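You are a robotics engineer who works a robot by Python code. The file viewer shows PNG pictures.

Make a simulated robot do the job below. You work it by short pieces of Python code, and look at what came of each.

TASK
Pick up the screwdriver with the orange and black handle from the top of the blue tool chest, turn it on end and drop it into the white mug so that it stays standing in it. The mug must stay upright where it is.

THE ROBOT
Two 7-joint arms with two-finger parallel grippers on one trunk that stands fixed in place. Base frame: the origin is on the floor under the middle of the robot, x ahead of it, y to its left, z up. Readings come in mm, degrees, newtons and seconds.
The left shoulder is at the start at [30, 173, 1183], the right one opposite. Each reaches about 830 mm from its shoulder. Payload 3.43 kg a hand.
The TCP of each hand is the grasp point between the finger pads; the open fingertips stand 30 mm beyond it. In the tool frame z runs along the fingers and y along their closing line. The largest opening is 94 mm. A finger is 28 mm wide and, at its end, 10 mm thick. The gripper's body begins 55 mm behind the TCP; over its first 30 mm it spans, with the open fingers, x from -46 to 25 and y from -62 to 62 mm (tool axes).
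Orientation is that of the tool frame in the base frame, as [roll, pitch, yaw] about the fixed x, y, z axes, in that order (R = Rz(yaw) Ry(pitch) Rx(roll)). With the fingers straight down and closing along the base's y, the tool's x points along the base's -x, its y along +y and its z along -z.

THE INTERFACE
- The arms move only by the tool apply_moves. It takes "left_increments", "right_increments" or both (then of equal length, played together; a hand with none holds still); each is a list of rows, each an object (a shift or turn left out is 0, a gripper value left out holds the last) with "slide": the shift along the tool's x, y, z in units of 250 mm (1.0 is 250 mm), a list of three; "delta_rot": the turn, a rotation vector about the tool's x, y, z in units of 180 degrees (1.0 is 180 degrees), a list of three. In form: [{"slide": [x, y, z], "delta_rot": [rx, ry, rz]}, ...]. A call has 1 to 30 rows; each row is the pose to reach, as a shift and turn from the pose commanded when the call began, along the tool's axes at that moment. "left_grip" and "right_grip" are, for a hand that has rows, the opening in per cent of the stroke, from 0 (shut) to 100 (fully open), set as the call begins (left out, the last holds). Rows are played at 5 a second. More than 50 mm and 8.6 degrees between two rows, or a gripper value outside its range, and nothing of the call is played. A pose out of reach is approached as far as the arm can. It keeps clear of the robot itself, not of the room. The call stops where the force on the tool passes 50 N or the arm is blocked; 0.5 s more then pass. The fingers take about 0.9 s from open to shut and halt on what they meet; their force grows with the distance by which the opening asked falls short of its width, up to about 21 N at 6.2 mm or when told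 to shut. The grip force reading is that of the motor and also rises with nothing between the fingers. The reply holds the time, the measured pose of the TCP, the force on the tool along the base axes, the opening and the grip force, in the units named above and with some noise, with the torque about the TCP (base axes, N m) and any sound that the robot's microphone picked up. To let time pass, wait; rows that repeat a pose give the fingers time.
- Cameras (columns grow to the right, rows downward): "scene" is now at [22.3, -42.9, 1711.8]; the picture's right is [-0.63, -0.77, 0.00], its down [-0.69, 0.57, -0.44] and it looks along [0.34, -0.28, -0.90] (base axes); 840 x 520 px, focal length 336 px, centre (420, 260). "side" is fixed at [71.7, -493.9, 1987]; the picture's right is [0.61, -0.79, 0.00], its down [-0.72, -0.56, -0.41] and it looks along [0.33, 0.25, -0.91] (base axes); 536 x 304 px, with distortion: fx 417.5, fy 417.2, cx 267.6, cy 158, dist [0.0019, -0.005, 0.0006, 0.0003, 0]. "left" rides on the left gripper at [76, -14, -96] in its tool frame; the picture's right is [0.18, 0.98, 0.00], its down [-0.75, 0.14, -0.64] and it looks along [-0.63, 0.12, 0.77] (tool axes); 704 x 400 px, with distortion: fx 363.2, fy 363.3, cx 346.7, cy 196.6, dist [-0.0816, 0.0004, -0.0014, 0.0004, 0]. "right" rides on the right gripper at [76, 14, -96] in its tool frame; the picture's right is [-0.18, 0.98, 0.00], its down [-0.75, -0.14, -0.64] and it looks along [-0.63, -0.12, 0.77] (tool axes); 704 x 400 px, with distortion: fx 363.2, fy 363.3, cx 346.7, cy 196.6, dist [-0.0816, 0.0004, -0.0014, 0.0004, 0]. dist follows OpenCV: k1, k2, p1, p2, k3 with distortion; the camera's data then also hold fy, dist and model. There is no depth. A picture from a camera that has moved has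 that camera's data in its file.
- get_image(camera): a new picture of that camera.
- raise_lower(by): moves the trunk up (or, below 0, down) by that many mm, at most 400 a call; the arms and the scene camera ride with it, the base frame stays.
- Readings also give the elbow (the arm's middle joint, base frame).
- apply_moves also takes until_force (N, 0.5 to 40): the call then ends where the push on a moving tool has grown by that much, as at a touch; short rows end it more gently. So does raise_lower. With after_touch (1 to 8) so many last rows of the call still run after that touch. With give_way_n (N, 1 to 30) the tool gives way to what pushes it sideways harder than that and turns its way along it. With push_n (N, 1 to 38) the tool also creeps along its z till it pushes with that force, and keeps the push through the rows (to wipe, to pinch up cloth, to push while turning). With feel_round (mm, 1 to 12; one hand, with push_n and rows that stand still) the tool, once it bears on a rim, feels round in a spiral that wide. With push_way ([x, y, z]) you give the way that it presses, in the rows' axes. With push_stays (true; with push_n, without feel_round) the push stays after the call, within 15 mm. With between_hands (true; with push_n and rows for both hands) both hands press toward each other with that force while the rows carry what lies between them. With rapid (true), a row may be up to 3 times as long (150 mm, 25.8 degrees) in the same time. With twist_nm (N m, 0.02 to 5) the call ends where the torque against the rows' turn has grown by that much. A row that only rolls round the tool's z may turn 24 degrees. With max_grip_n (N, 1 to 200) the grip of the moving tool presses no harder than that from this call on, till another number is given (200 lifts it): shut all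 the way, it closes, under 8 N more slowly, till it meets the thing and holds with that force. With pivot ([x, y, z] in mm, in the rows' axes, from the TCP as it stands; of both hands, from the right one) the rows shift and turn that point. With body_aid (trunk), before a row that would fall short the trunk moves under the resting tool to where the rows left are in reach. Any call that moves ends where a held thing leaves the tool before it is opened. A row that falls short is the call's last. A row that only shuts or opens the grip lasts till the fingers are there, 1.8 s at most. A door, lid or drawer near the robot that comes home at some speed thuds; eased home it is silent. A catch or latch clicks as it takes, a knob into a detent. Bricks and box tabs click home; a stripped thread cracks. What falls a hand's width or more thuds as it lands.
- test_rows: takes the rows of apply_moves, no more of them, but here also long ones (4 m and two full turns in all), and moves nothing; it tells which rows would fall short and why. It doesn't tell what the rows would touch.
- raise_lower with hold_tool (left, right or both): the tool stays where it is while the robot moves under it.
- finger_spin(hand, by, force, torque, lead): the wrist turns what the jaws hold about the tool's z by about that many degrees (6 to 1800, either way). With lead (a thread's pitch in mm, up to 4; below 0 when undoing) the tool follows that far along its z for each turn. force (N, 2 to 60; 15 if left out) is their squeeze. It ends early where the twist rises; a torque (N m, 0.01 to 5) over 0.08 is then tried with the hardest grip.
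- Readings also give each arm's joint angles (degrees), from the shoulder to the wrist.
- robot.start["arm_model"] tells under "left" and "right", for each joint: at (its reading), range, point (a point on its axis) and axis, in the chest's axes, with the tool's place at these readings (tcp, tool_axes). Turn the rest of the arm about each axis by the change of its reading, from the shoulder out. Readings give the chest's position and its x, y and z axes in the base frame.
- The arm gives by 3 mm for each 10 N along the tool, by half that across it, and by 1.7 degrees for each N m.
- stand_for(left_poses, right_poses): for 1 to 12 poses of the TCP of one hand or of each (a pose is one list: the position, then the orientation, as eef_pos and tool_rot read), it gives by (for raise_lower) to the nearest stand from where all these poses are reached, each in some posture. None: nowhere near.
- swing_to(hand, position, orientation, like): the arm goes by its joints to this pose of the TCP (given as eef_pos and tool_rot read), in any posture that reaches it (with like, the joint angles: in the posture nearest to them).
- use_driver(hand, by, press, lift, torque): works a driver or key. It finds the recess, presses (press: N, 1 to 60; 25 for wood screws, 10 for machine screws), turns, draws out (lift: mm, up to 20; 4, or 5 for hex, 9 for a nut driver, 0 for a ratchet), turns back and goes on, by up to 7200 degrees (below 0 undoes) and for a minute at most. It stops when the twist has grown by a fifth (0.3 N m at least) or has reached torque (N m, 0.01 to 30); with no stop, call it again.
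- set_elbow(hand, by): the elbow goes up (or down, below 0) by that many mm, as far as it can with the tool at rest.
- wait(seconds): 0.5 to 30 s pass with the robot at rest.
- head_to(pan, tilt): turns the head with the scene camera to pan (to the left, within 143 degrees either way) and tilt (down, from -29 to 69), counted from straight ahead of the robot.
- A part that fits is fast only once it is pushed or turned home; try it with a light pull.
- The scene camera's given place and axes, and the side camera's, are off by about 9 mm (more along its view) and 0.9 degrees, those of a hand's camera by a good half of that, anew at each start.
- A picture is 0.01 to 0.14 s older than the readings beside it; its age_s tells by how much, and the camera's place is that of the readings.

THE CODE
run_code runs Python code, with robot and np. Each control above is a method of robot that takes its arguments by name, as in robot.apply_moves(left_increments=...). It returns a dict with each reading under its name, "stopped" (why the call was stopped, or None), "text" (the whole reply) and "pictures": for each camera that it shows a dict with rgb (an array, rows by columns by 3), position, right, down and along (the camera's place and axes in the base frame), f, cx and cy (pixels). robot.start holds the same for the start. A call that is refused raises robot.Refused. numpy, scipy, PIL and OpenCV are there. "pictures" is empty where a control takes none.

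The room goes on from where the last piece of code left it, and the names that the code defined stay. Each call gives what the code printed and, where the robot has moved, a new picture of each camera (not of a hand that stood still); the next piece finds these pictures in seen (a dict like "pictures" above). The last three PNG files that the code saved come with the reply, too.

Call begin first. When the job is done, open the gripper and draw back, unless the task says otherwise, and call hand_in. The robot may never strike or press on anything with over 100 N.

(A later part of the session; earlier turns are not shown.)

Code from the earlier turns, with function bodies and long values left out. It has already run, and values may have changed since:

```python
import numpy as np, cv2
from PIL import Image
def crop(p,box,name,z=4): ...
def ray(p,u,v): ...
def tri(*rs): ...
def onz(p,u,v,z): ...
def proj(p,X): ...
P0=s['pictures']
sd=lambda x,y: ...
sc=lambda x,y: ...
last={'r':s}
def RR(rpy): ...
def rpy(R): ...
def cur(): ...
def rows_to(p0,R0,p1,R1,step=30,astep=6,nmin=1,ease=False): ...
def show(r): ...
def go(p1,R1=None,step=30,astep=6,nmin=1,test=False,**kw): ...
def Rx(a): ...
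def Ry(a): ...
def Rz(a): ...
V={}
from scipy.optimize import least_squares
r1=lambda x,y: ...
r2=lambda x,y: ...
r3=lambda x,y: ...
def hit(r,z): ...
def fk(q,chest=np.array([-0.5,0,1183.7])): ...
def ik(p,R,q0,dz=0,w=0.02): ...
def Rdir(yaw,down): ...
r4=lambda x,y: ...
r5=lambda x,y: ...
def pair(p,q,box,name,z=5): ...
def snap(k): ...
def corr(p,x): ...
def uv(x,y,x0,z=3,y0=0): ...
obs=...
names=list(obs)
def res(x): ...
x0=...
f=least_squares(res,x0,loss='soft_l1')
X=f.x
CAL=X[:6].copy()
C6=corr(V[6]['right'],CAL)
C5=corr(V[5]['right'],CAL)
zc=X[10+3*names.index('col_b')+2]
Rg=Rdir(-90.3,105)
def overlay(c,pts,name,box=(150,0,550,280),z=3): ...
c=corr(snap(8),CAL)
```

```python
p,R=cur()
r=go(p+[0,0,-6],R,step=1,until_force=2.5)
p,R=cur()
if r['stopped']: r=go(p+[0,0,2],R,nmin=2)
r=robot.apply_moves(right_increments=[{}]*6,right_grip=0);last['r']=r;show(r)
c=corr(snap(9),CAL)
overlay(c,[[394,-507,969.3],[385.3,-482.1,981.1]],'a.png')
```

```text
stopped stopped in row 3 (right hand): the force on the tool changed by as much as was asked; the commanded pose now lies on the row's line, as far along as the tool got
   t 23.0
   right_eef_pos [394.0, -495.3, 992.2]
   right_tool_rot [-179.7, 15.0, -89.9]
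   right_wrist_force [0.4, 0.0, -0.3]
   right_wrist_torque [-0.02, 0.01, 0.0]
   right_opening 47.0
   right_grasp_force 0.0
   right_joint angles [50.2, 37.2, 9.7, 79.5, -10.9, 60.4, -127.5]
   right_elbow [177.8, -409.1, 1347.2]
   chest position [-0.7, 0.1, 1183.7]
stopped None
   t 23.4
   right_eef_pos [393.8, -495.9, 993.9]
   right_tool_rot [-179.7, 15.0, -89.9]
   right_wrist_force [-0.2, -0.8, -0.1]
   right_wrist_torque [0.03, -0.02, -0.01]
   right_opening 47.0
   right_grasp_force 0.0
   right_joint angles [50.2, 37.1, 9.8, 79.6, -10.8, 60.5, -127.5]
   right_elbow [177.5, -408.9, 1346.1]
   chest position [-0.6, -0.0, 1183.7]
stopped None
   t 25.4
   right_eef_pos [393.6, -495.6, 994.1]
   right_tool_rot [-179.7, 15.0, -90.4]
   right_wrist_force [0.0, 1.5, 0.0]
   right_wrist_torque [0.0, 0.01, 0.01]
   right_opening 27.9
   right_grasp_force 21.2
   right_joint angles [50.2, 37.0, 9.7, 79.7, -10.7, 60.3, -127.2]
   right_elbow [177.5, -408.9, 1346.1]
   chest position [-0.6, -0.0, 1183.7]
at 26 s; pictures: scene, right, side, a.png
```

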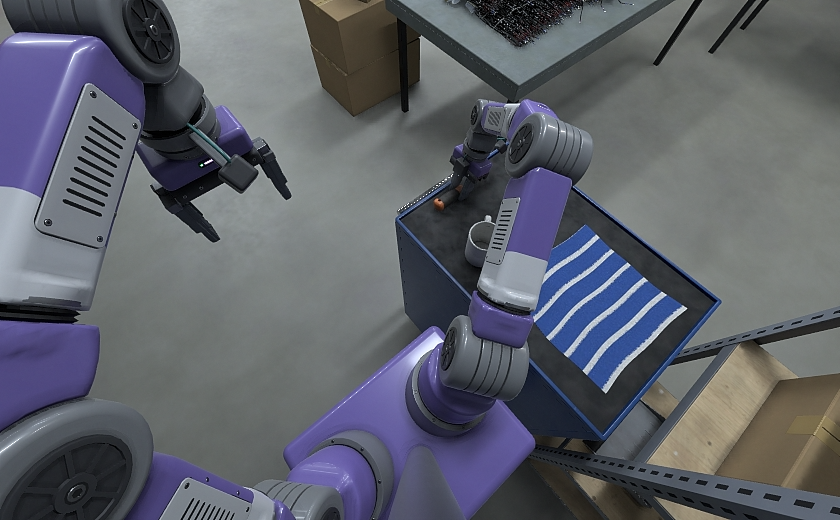

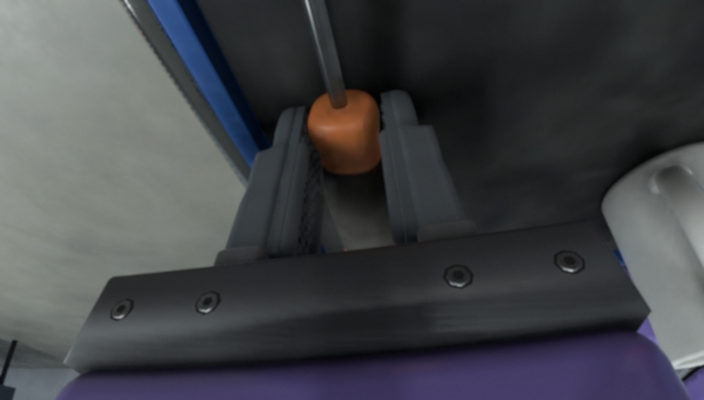

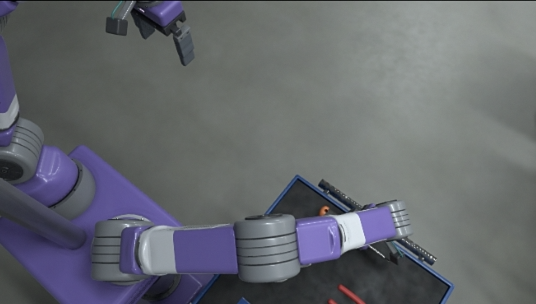

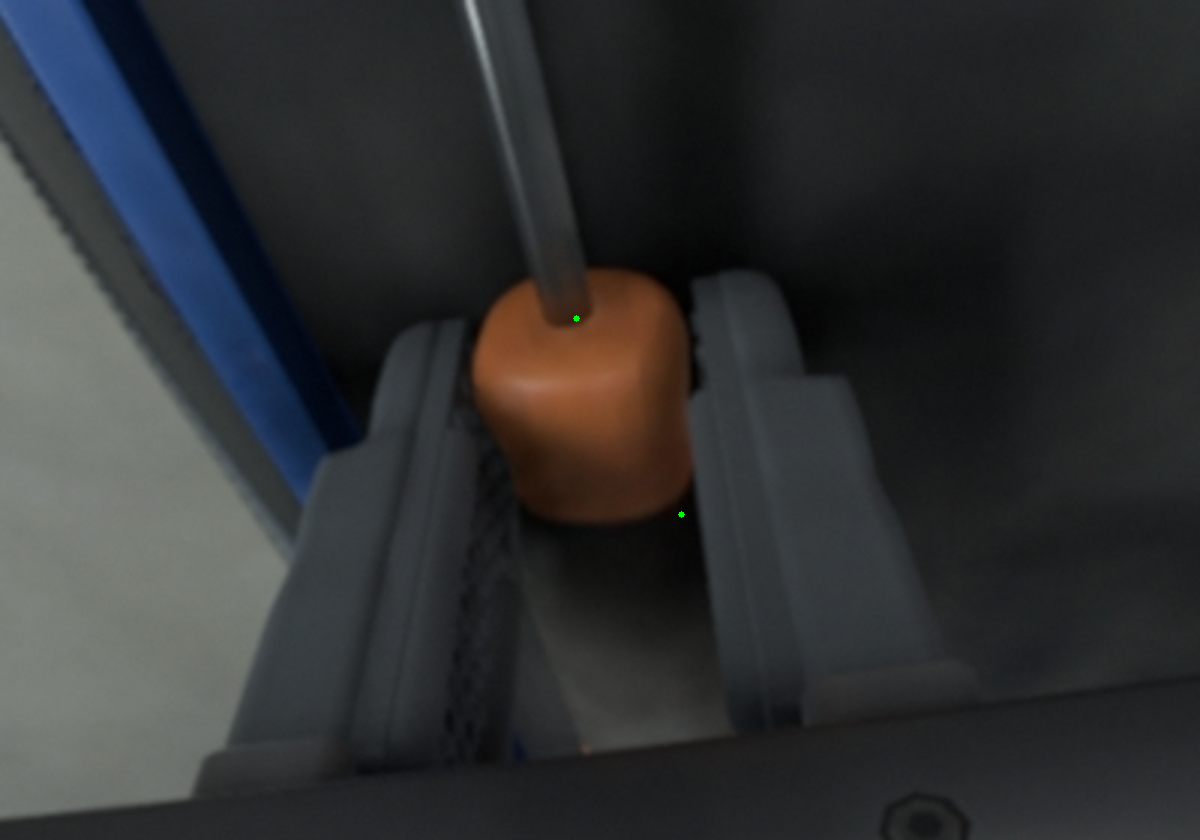

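```python
pG,RGr=cur()
r=go(pG+[-3,0,40],RGr,step=5)
r=go(pG+[-3,0,170],RGr,step=15)
c=corr(snap(10),CAL)
print([l for l in last['r']['text'].split('\n') if 'right_mean' in l])
pair(V[9]['right'],V[10]['right'],(220,0,480,260),'a.png',3)
```

```text
stopped None
   t 28.1
   right_eef_pos [392.1, -496.8, 1034.2]
   right_tool_rot [-179.7, 15.0, -90.4]
   right_wrist_force [-0.4, -0.9, -1.0]
   right_wrist_torque [0.05, -0.02, 0.0]
   right_opening 27.9
   right_grasp_force 20.9
   right_joint angles [49.8, 32.6, 10.3, 79.8, -10.0, 64.7, -126.8]
   right_elbow [164.3, -403.1, 1368.3]
   chest position [-0.6, -0.0, 1183.7]
stopped None
   t 30.3
   right_eef_pos [390.3, -496.2, 1162.9]
   right_tool_rot [-179.7, 15.0, -90.4]
   right_wrist_force [-0.3, 0.2, -1.3]
   right_wrist_torque [0.05, -0.02, -0.01]
   right_opening 27.9
   right_grasp_force 21.0
   right_joint angles [46.7, 24.4, 11.7, 69.6, -8.7, 83.1, -125.0]
   right_elbow [144.6, -377.4, 1405.8]
   chest position [-0.5, -0.1, 1183.7]
['right_mean force: [0.33, -0.02, -0.89]']
at 31 s; pictures: scene, right, side, a.png
```

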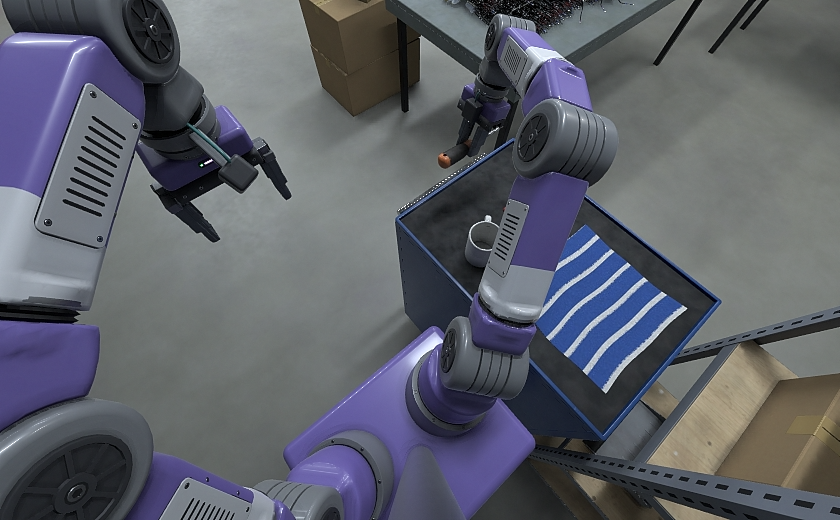

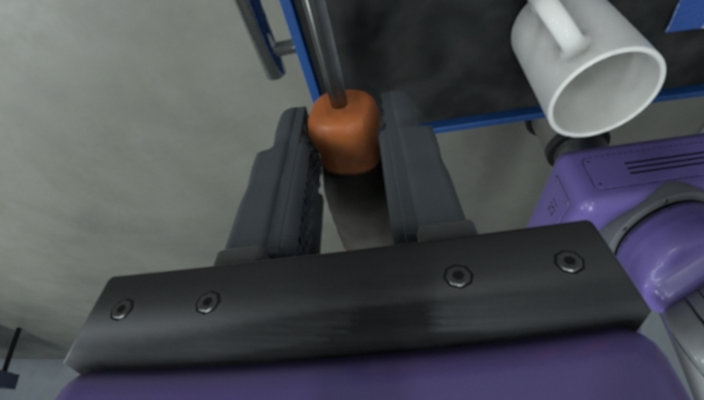

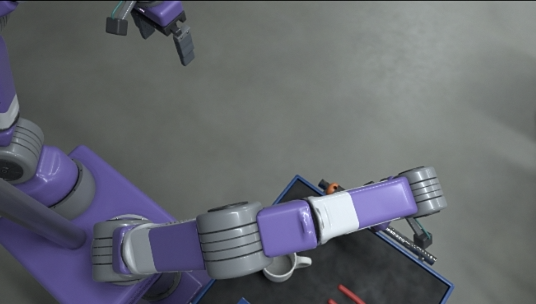

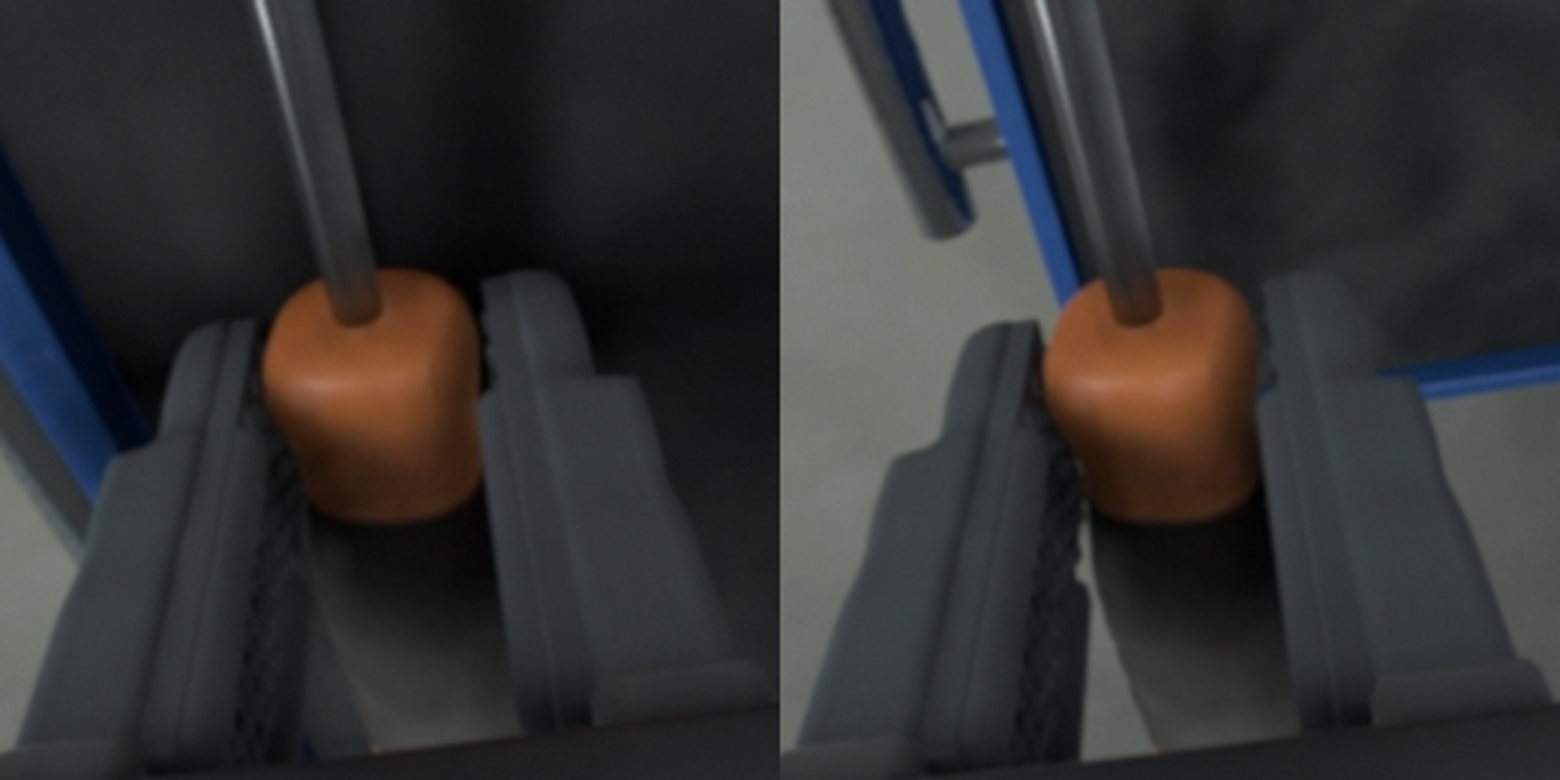

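```python
colT=RGr.T@(np.array([394,-507,969.5])-pG); axT=RGr.T@np.array([0,-np.cos(np.radians(3)),-np.sin(np.radians(3))])
print(colT,axT*100)
t=go([350,-460,1210],Rdir(-180,70),astep=4,test=True);print(t['text'])
r=go([350,-460,1210],Rdir(-180,70),astep=4)
t=go([300,-415,1205],Rdir(-180,14),astep=3,test=True);print(t['text'])
if 'every row' in t['text']: r=go([300,-415,1205],Rdir(-180,14),astep=3)
c=corr(snap(11),CAL)
```

```text
[17.3 -0.4 20.8] [ 97.8  -0.8 -20.8]
every row is in reach
stopped None
   t 35.9
   right_eef_pos [349.7, -458.9, 1211.2]
   right_tool_rot [-179.9, -20.1, -180.0]
   right_wrist_force [0.6, 0.3, -0.4]
   right_wrist_torque [-0.02, 0.0, 0.01]
   right_opening 27.7
   right_grasp_force 21.1
   right_joint angles [23.6, 18.4, -3.6, 76.5, -25.4, 94.8, -23.5]
   right_elbow [156.1, -326.9, 1438.7]
   chest position [-0.7, -0.0, 1183.7]
every row is in reach
stopped None
   t 40.0
   right_eef_pos [299.9, -416.1, 1206.0]
   right_tool_rot [178.9, -76.0, -178.9]
   right_wrist_force [0.1, 0.0, -1.2]
   right_wrist_torque [0.03, -0.01, 0.0]
   right_opening 27.7
   right_grasp_force 21.1
   right_joint angles [-13.9, 61.9, -79.2, 75.9, -14.0, 115.1, -60.4]
   right_elbow [317.6, -190.8, 1333.4]
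   chest position [0.7, -0.5, 1184.2]
at 40 s; pictures: scene, right, side
```

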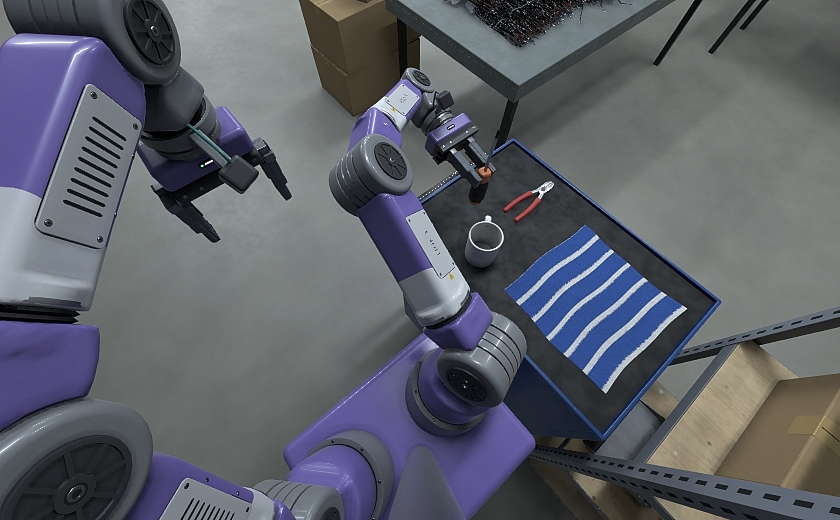

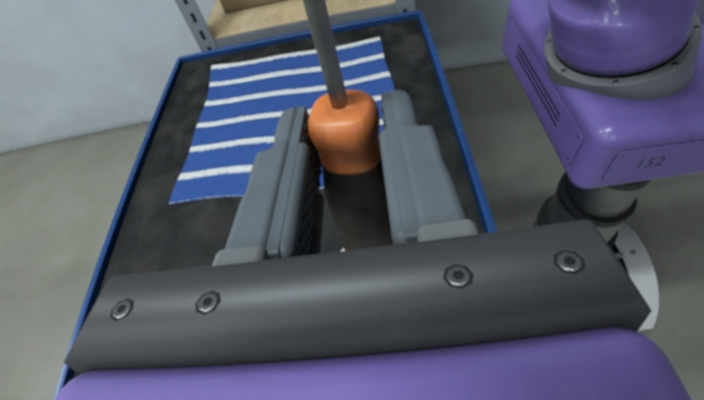

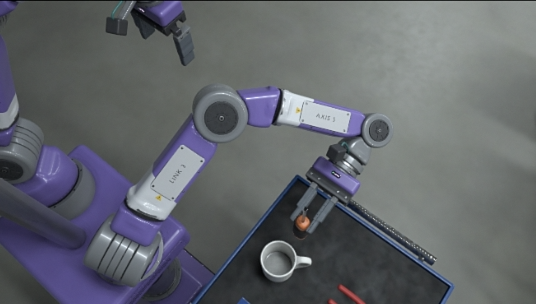

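```python
MUG=np.array([220.6,-405.7,1054.0])
Rd=Rdir(-180,20)
buttT=colT-107*axT
ax=Rd@axT; zT=1083
off=Rd@colT; k=(MUG[2]-(zT+off[2]))/ax[2]; q=off+k*ax
pD=np.array([MUG[0]-q[0],MUG[1]-q[1],zT]);print('drop TCP',pD,'butt',pD+Rd@buttT,'lean',np.degrees(np.arccos(ax[2])))
pA=pD+[-6,0,98]
t=go(pA,Rd,step=10,astep=2,test=True);print(t['text'])
if 'every row' in t['text']: r=go(pA,Rd,step=10,astep=2)
snap(12)
def fixedviews():
    p,R=cur();t=np.linspace(0,2*np.pi,16,endpoint=False)
    pts=np.r_[MUG+40*np.stack([np.cos(t),np.sin(t),0*t],1),[p+R@buttT,p+R@colT]]
    S={c:robot.get_image(camera=c)['pictures'][c] for c in ('scene','side')}
    overlay(S['scene'],pts,'a.png',(430,150,550,280),8)
    overlay(S['side'],pts,'b.png',(230,190,350,300),8)
    return S
S=fixedviews()
```

```text
drop TCP [ 240.7 -405.6 1083. ] butt [ 230.1 -405.1  986.2] lean 8.015506895125409
every row is in reach
stopped None
   t 42.4
   right_eef_pos [235.0, -403.5, 1180.6]
   right_tool_rot [-179.6, -70.1, 179.7]
   right_wrist_force [-0.8, 0.1, -0.3]
   right_wrist_torque [-0.02, -0.03, -0.03]
   right_opening 27.7
   right_grasp_force 21.2
   right_joint angles [-22.7, 56.7, -82.7, 96.9, -11.7, 99.7, -54.7]
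   right_elbow [290.6, -164.3, 1370.8]
   chest position [0.3, -0.6, 1184.1]
at 43 s; pictures: scene, right, side, a.png, b.png
```

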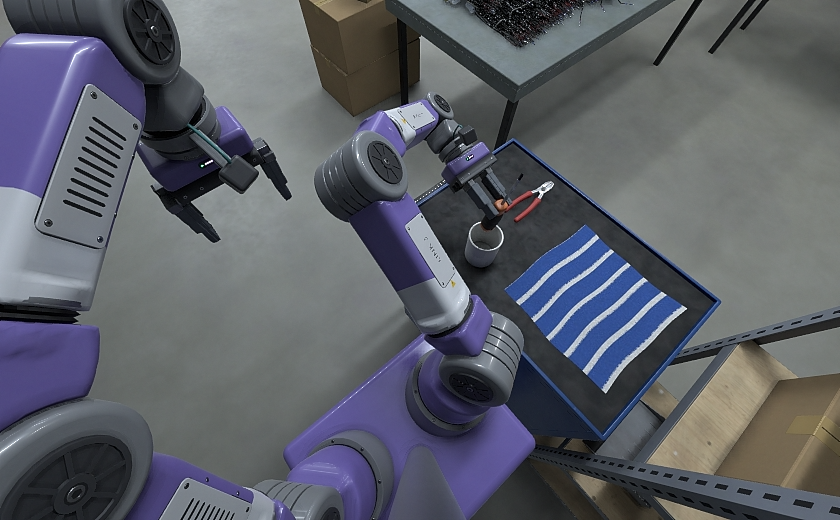

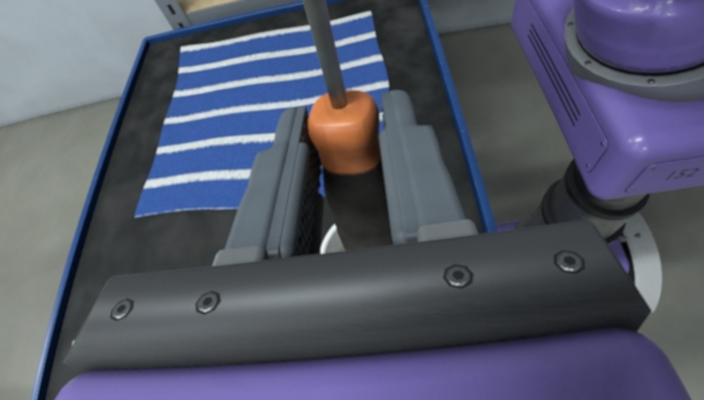

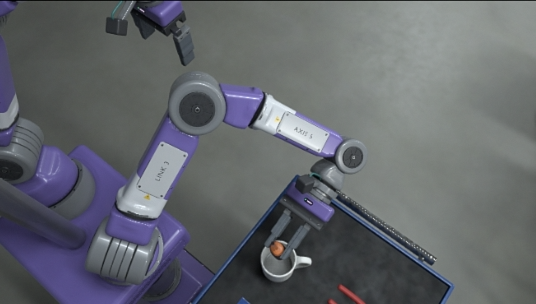

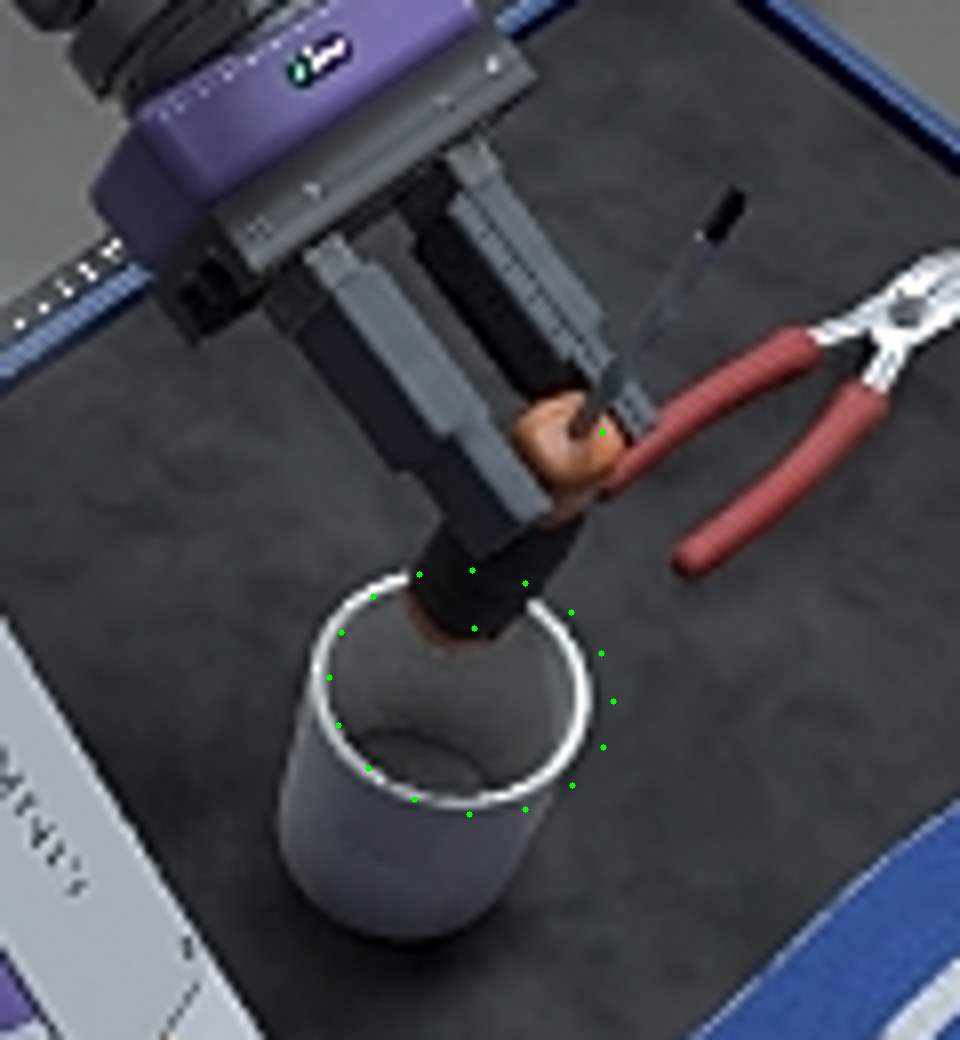

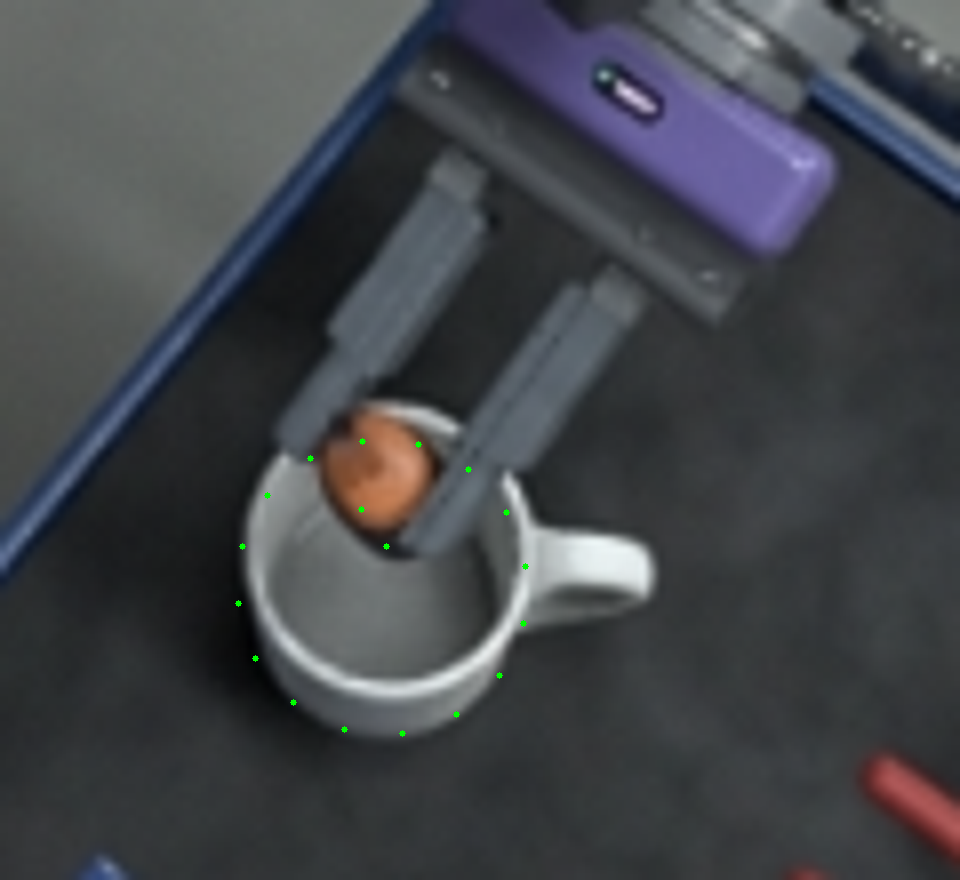

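```python
r=go(pD+[-4,0,50],Rd,step=4,until_force=3)
if not r['stopped']: r=go(pD+[0,0,3],Rd,step=3,until_force=3)
c=corr(snap(13),CAL);show(last['r'])
print([l for l in last['r']['text'].split('\n') if 'right_mean' in l])
S=fixedviews()
t=np.linspace(0,2*np.pi,36,endpoint=False)
overlay(c,MUG+40*np.stack([np.cos(t),np.sin(t),0*t],1),'c.png')
```

```text
stopped None
   t 45.7
   right_eef_pos [236.3, -407.9, 1132.9]
   right_tool_rot [-179.6, -70.1, 179.7]
   right_wrist_force [0.3, -0.4, -0.5]
   right_wrist_torque [-0.01, -0.01, -0.02]
   right_opening 27.7
   right_grasp_force 21.4
   right_joint angles [-18.4, 60.2, -77.9, 97.6, -8.1, 95.2, -51.7]
   right_elbow [308.3, -174.8, 1349.1]
   chest position [0.5, -0.7, 1184.1]
stopped None
   t 49.4
   right_eef_pos [241.0, -405.0, 1086.6]
   right_tool_rot [179.3, -69.8, -179.4]
   right_wrist_force [0.3, -0.3, -1.0]
   right_wrist_torque [0.03, -0.05, -0.01]
   right_opening 27.7
   right_grasp_force 20.9
   right_joint angles [-14.8, 64.6, -73.9, 96.5, -4.0, 92.3, -49.8]
   right_elbow [322.2, -177.4, 1319.9]
   chest position [-0.2, -0.2, 1183.1]
stopped None
   t 49.9
   right_eef_pos [241.0, -404.9, 1086.6]
   right_tool_rot [179.3, -69.8, -179.4]
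   right_wrist_force [0.0, -0.2, -1.0]
   right_wrist_torque [-0.01, -0.06, -0.03]
   right_opening 27.7
   right_grasp_force 21.1
   right_joint angles [-14.8, 64.5, -73.9, 96.5, -4.0, 92.3, -49.8]
   right_elbow [322.2, -177.4, 1319.9]
   chest position [-0.3, -0.2, 1183.1]
['right_mean force: [0.12, 0.08, -0.71]']
at 50 s; pictures: scene, right, side, a.png, b.png, c.png
```

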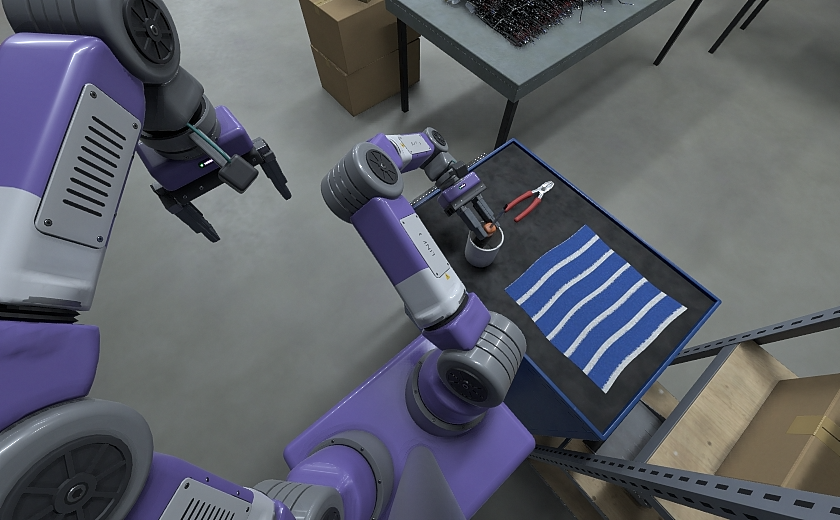

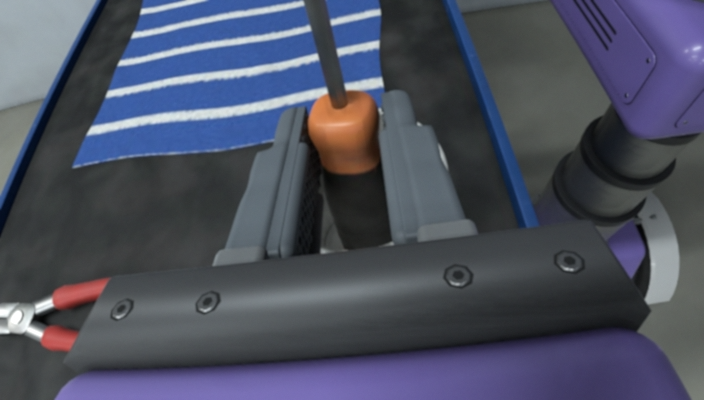

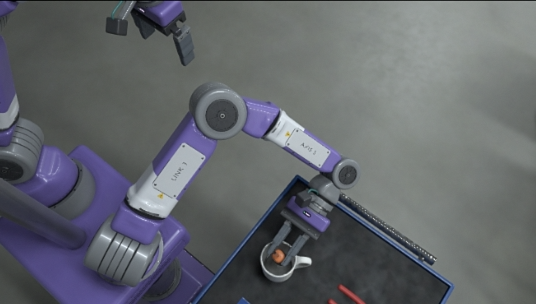

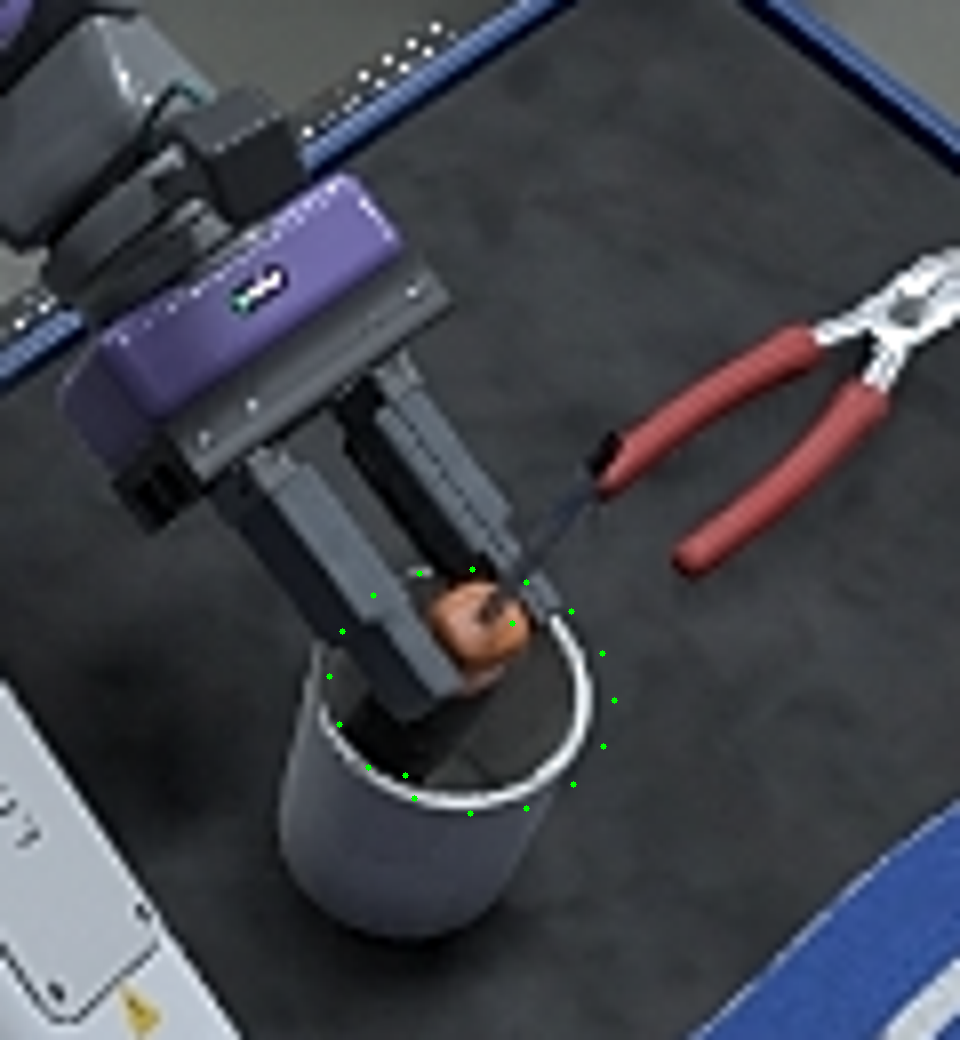

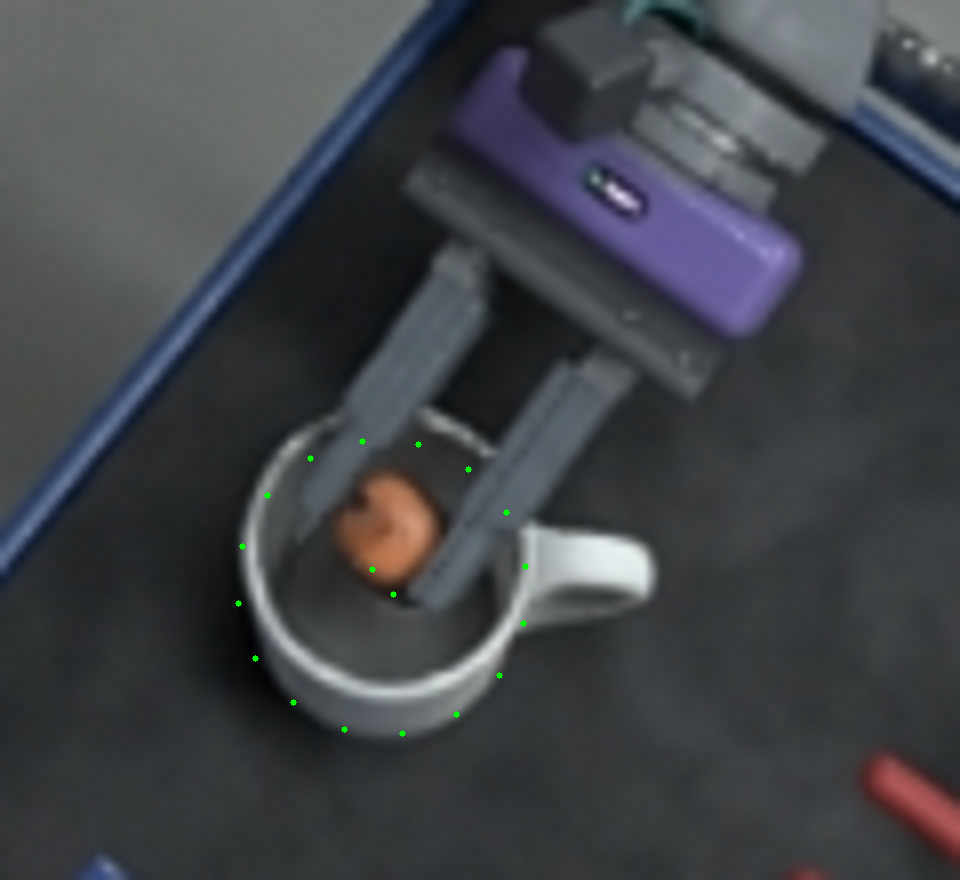

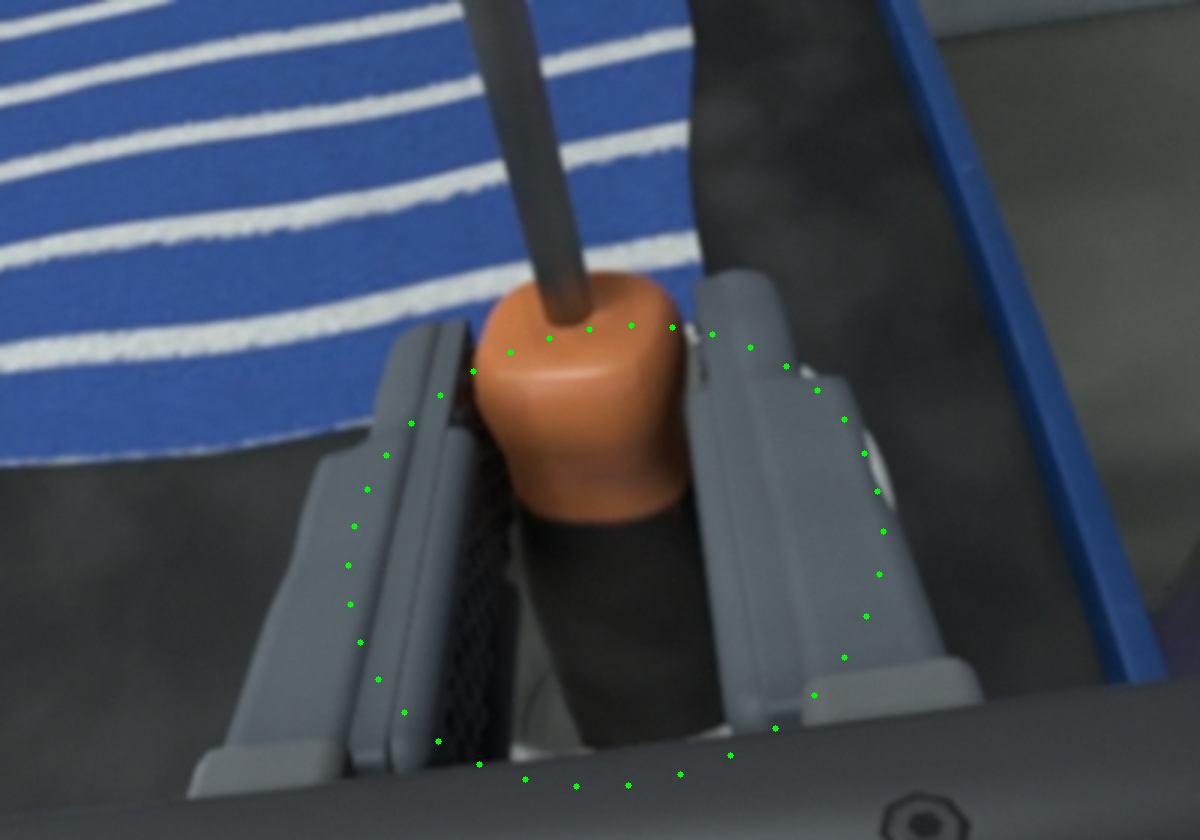

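```python
r=robot.apply_moves(right_increments=[{}]*8,right_grip=100);last['r']=r;show(r)
r=robot.wait(seconds=2);last['r']=r;show(r)
S={c:robot.get_image(camera=c)['pictures'][c] for c in ('scene','side','right')}
crop(S['scene'],(430,150,550,280),'a.png',7);crop(S['side'],(230,190,350,300),'b.png',7)
```

```text
stopped None
   t 52.4
   right_eef_pos [240.9, -404.9, 1086.6]
   right_tool_rot [179.3, -69.8, -179.4]
   right_wrist_force [0.4, 0.3, 0.8]
   right_wrist_torque [0.03, 0.02, 0.04]
   right_opening 94.0
   right_grasp_force 0.0
   right_joint angles [-14.8, 64.5, -73.9, 96.5, -4.0, 92.3, -49.8]
   right_elbow [322.2, -177.4, 1319.9]
   chest position [-0.3, -0.1, 1183.1]
stopped None
   t 54.4
   right_eef_pos [240.9, -404.9, 1086.6]
   right_tool_rot [179.3, -69.8, -179.4]
   right_wrist_force [-1.1, -0.5, 0.2]
   right_wrist_torque [0.0, 0.03, -0.01]
   right_opening 94.0
   right_grasp_force 0.0
   right_joint angles [-14.8, 64.5, -73.9, 96.5, -4.0, 92.3, -49.8]
   right_elbow [322.2, -177.4, 1319.9]
   chest position [-0.3, -0.1, 1183.1]
at 54 s; pictures: scene, right, side, a.png, b.png
```

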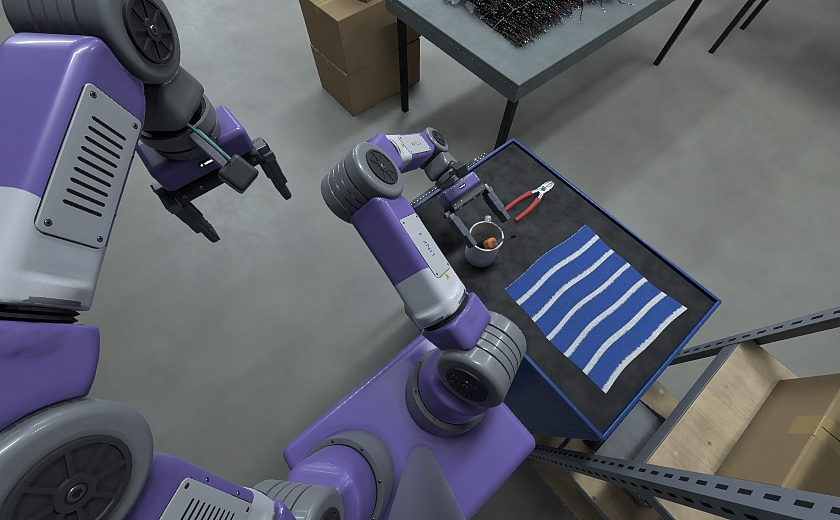

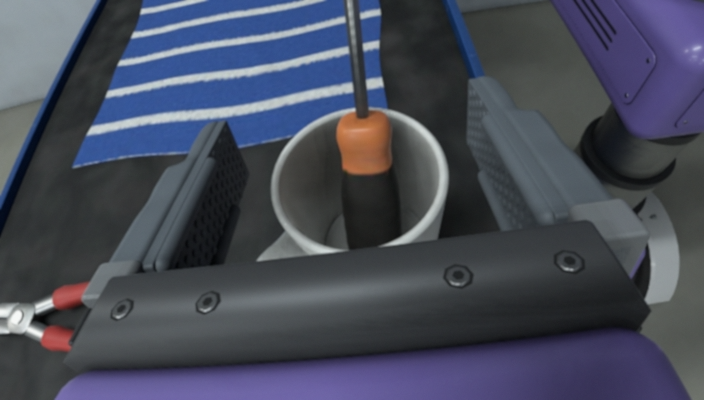

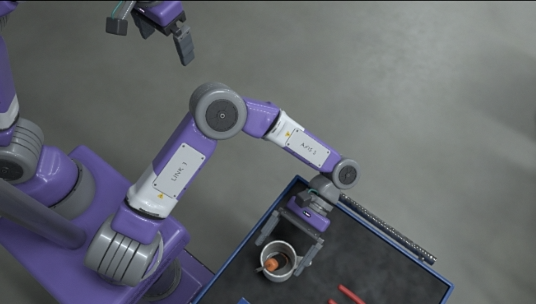

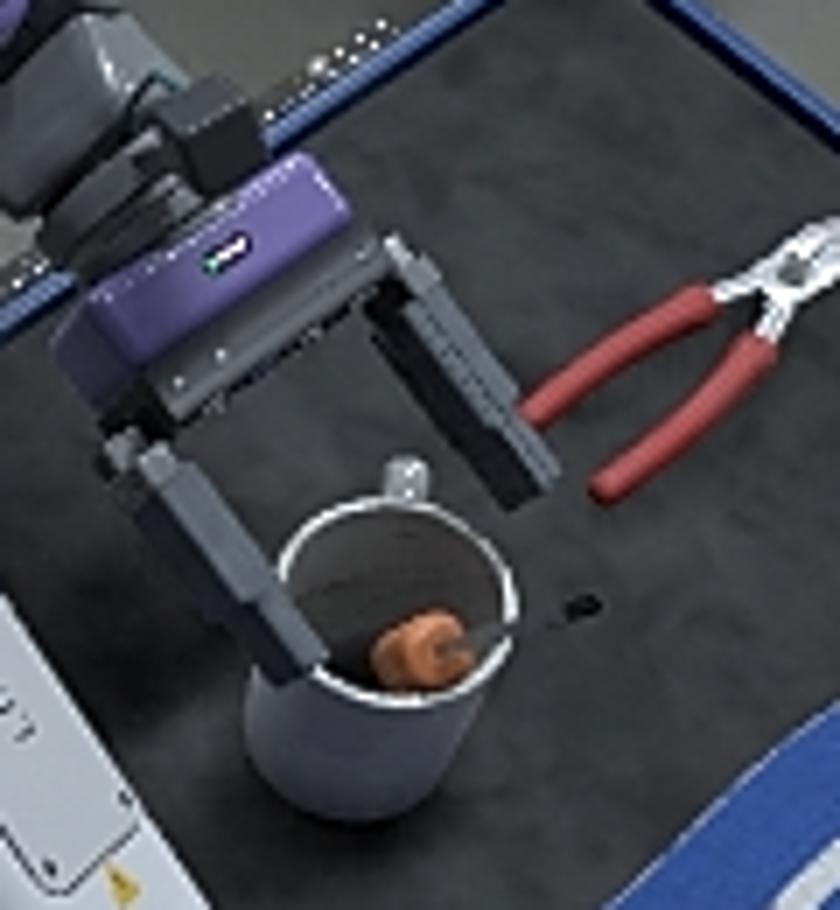

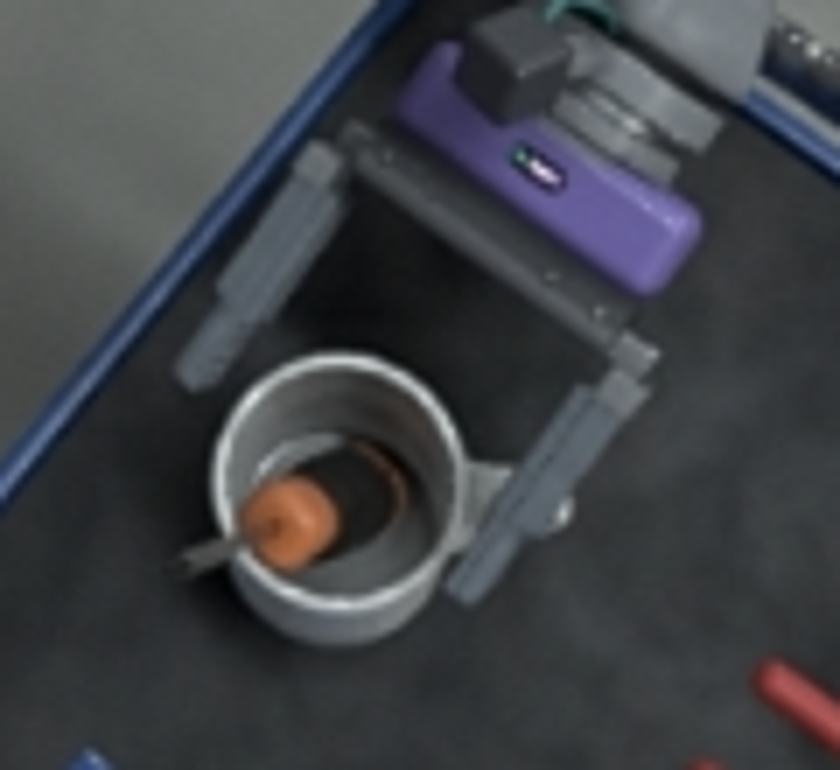

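```python
p,R=cur()
r=go(p+[70,0,45],R,step=8)
t=go([370,-410,1260],Rdir(-180,50),step=12,astep=3,test=True);print(t['text'])
if 'every row' in t['text']: r=go([370,-410,1260],Rdir(-180,50),step=12,astep=3)
r=robot.wait(seconds=5);last['r']=r
F={c:robot.get_image(camera=c)['pictures'][c] for c in ('scene','side','right')}
pair(V[1]['scene'],F['scene'],(440,170,570,290),'a.png',6)
pair(P0['side'],F['side'],(230,200,380,304),'b.png',5)
crop(F['right'],(150,0,550,280),'c.png',3)
```

```text
stopped None
   t 57.1
   right_eef_pos [311.3, -403.2, 1131.2]
   right_tool_rot [179.3, -69.8, -179.4]
   right_wrist_force [-0.1, -1.5, -0.4]
   right_wrist_torque [0.01, 0.0, 0.01]
   right_opening 94.0
   right_grasp_force 0.1
   right_joint angles [-12.1, 64.9, -73.7, 77.6, -4.7, 108.6, -52.0]
   right_elbow [326.0, -187.8, 1314.0]
   chest position [0.7, 0.1, 1183.3]
right hand would fall short: row 12 (row 12: joint 6 at its end (1 is at the shoulder); short by 11.0 mm and 2.0 degrees; the last pose is in reach with the trunk moved by 50.0 mm; with body_aid the robot looks for a place from which the rows are in reach)
at 62 s; pictures: scene, right, side, a.png, b.png, c.png
```

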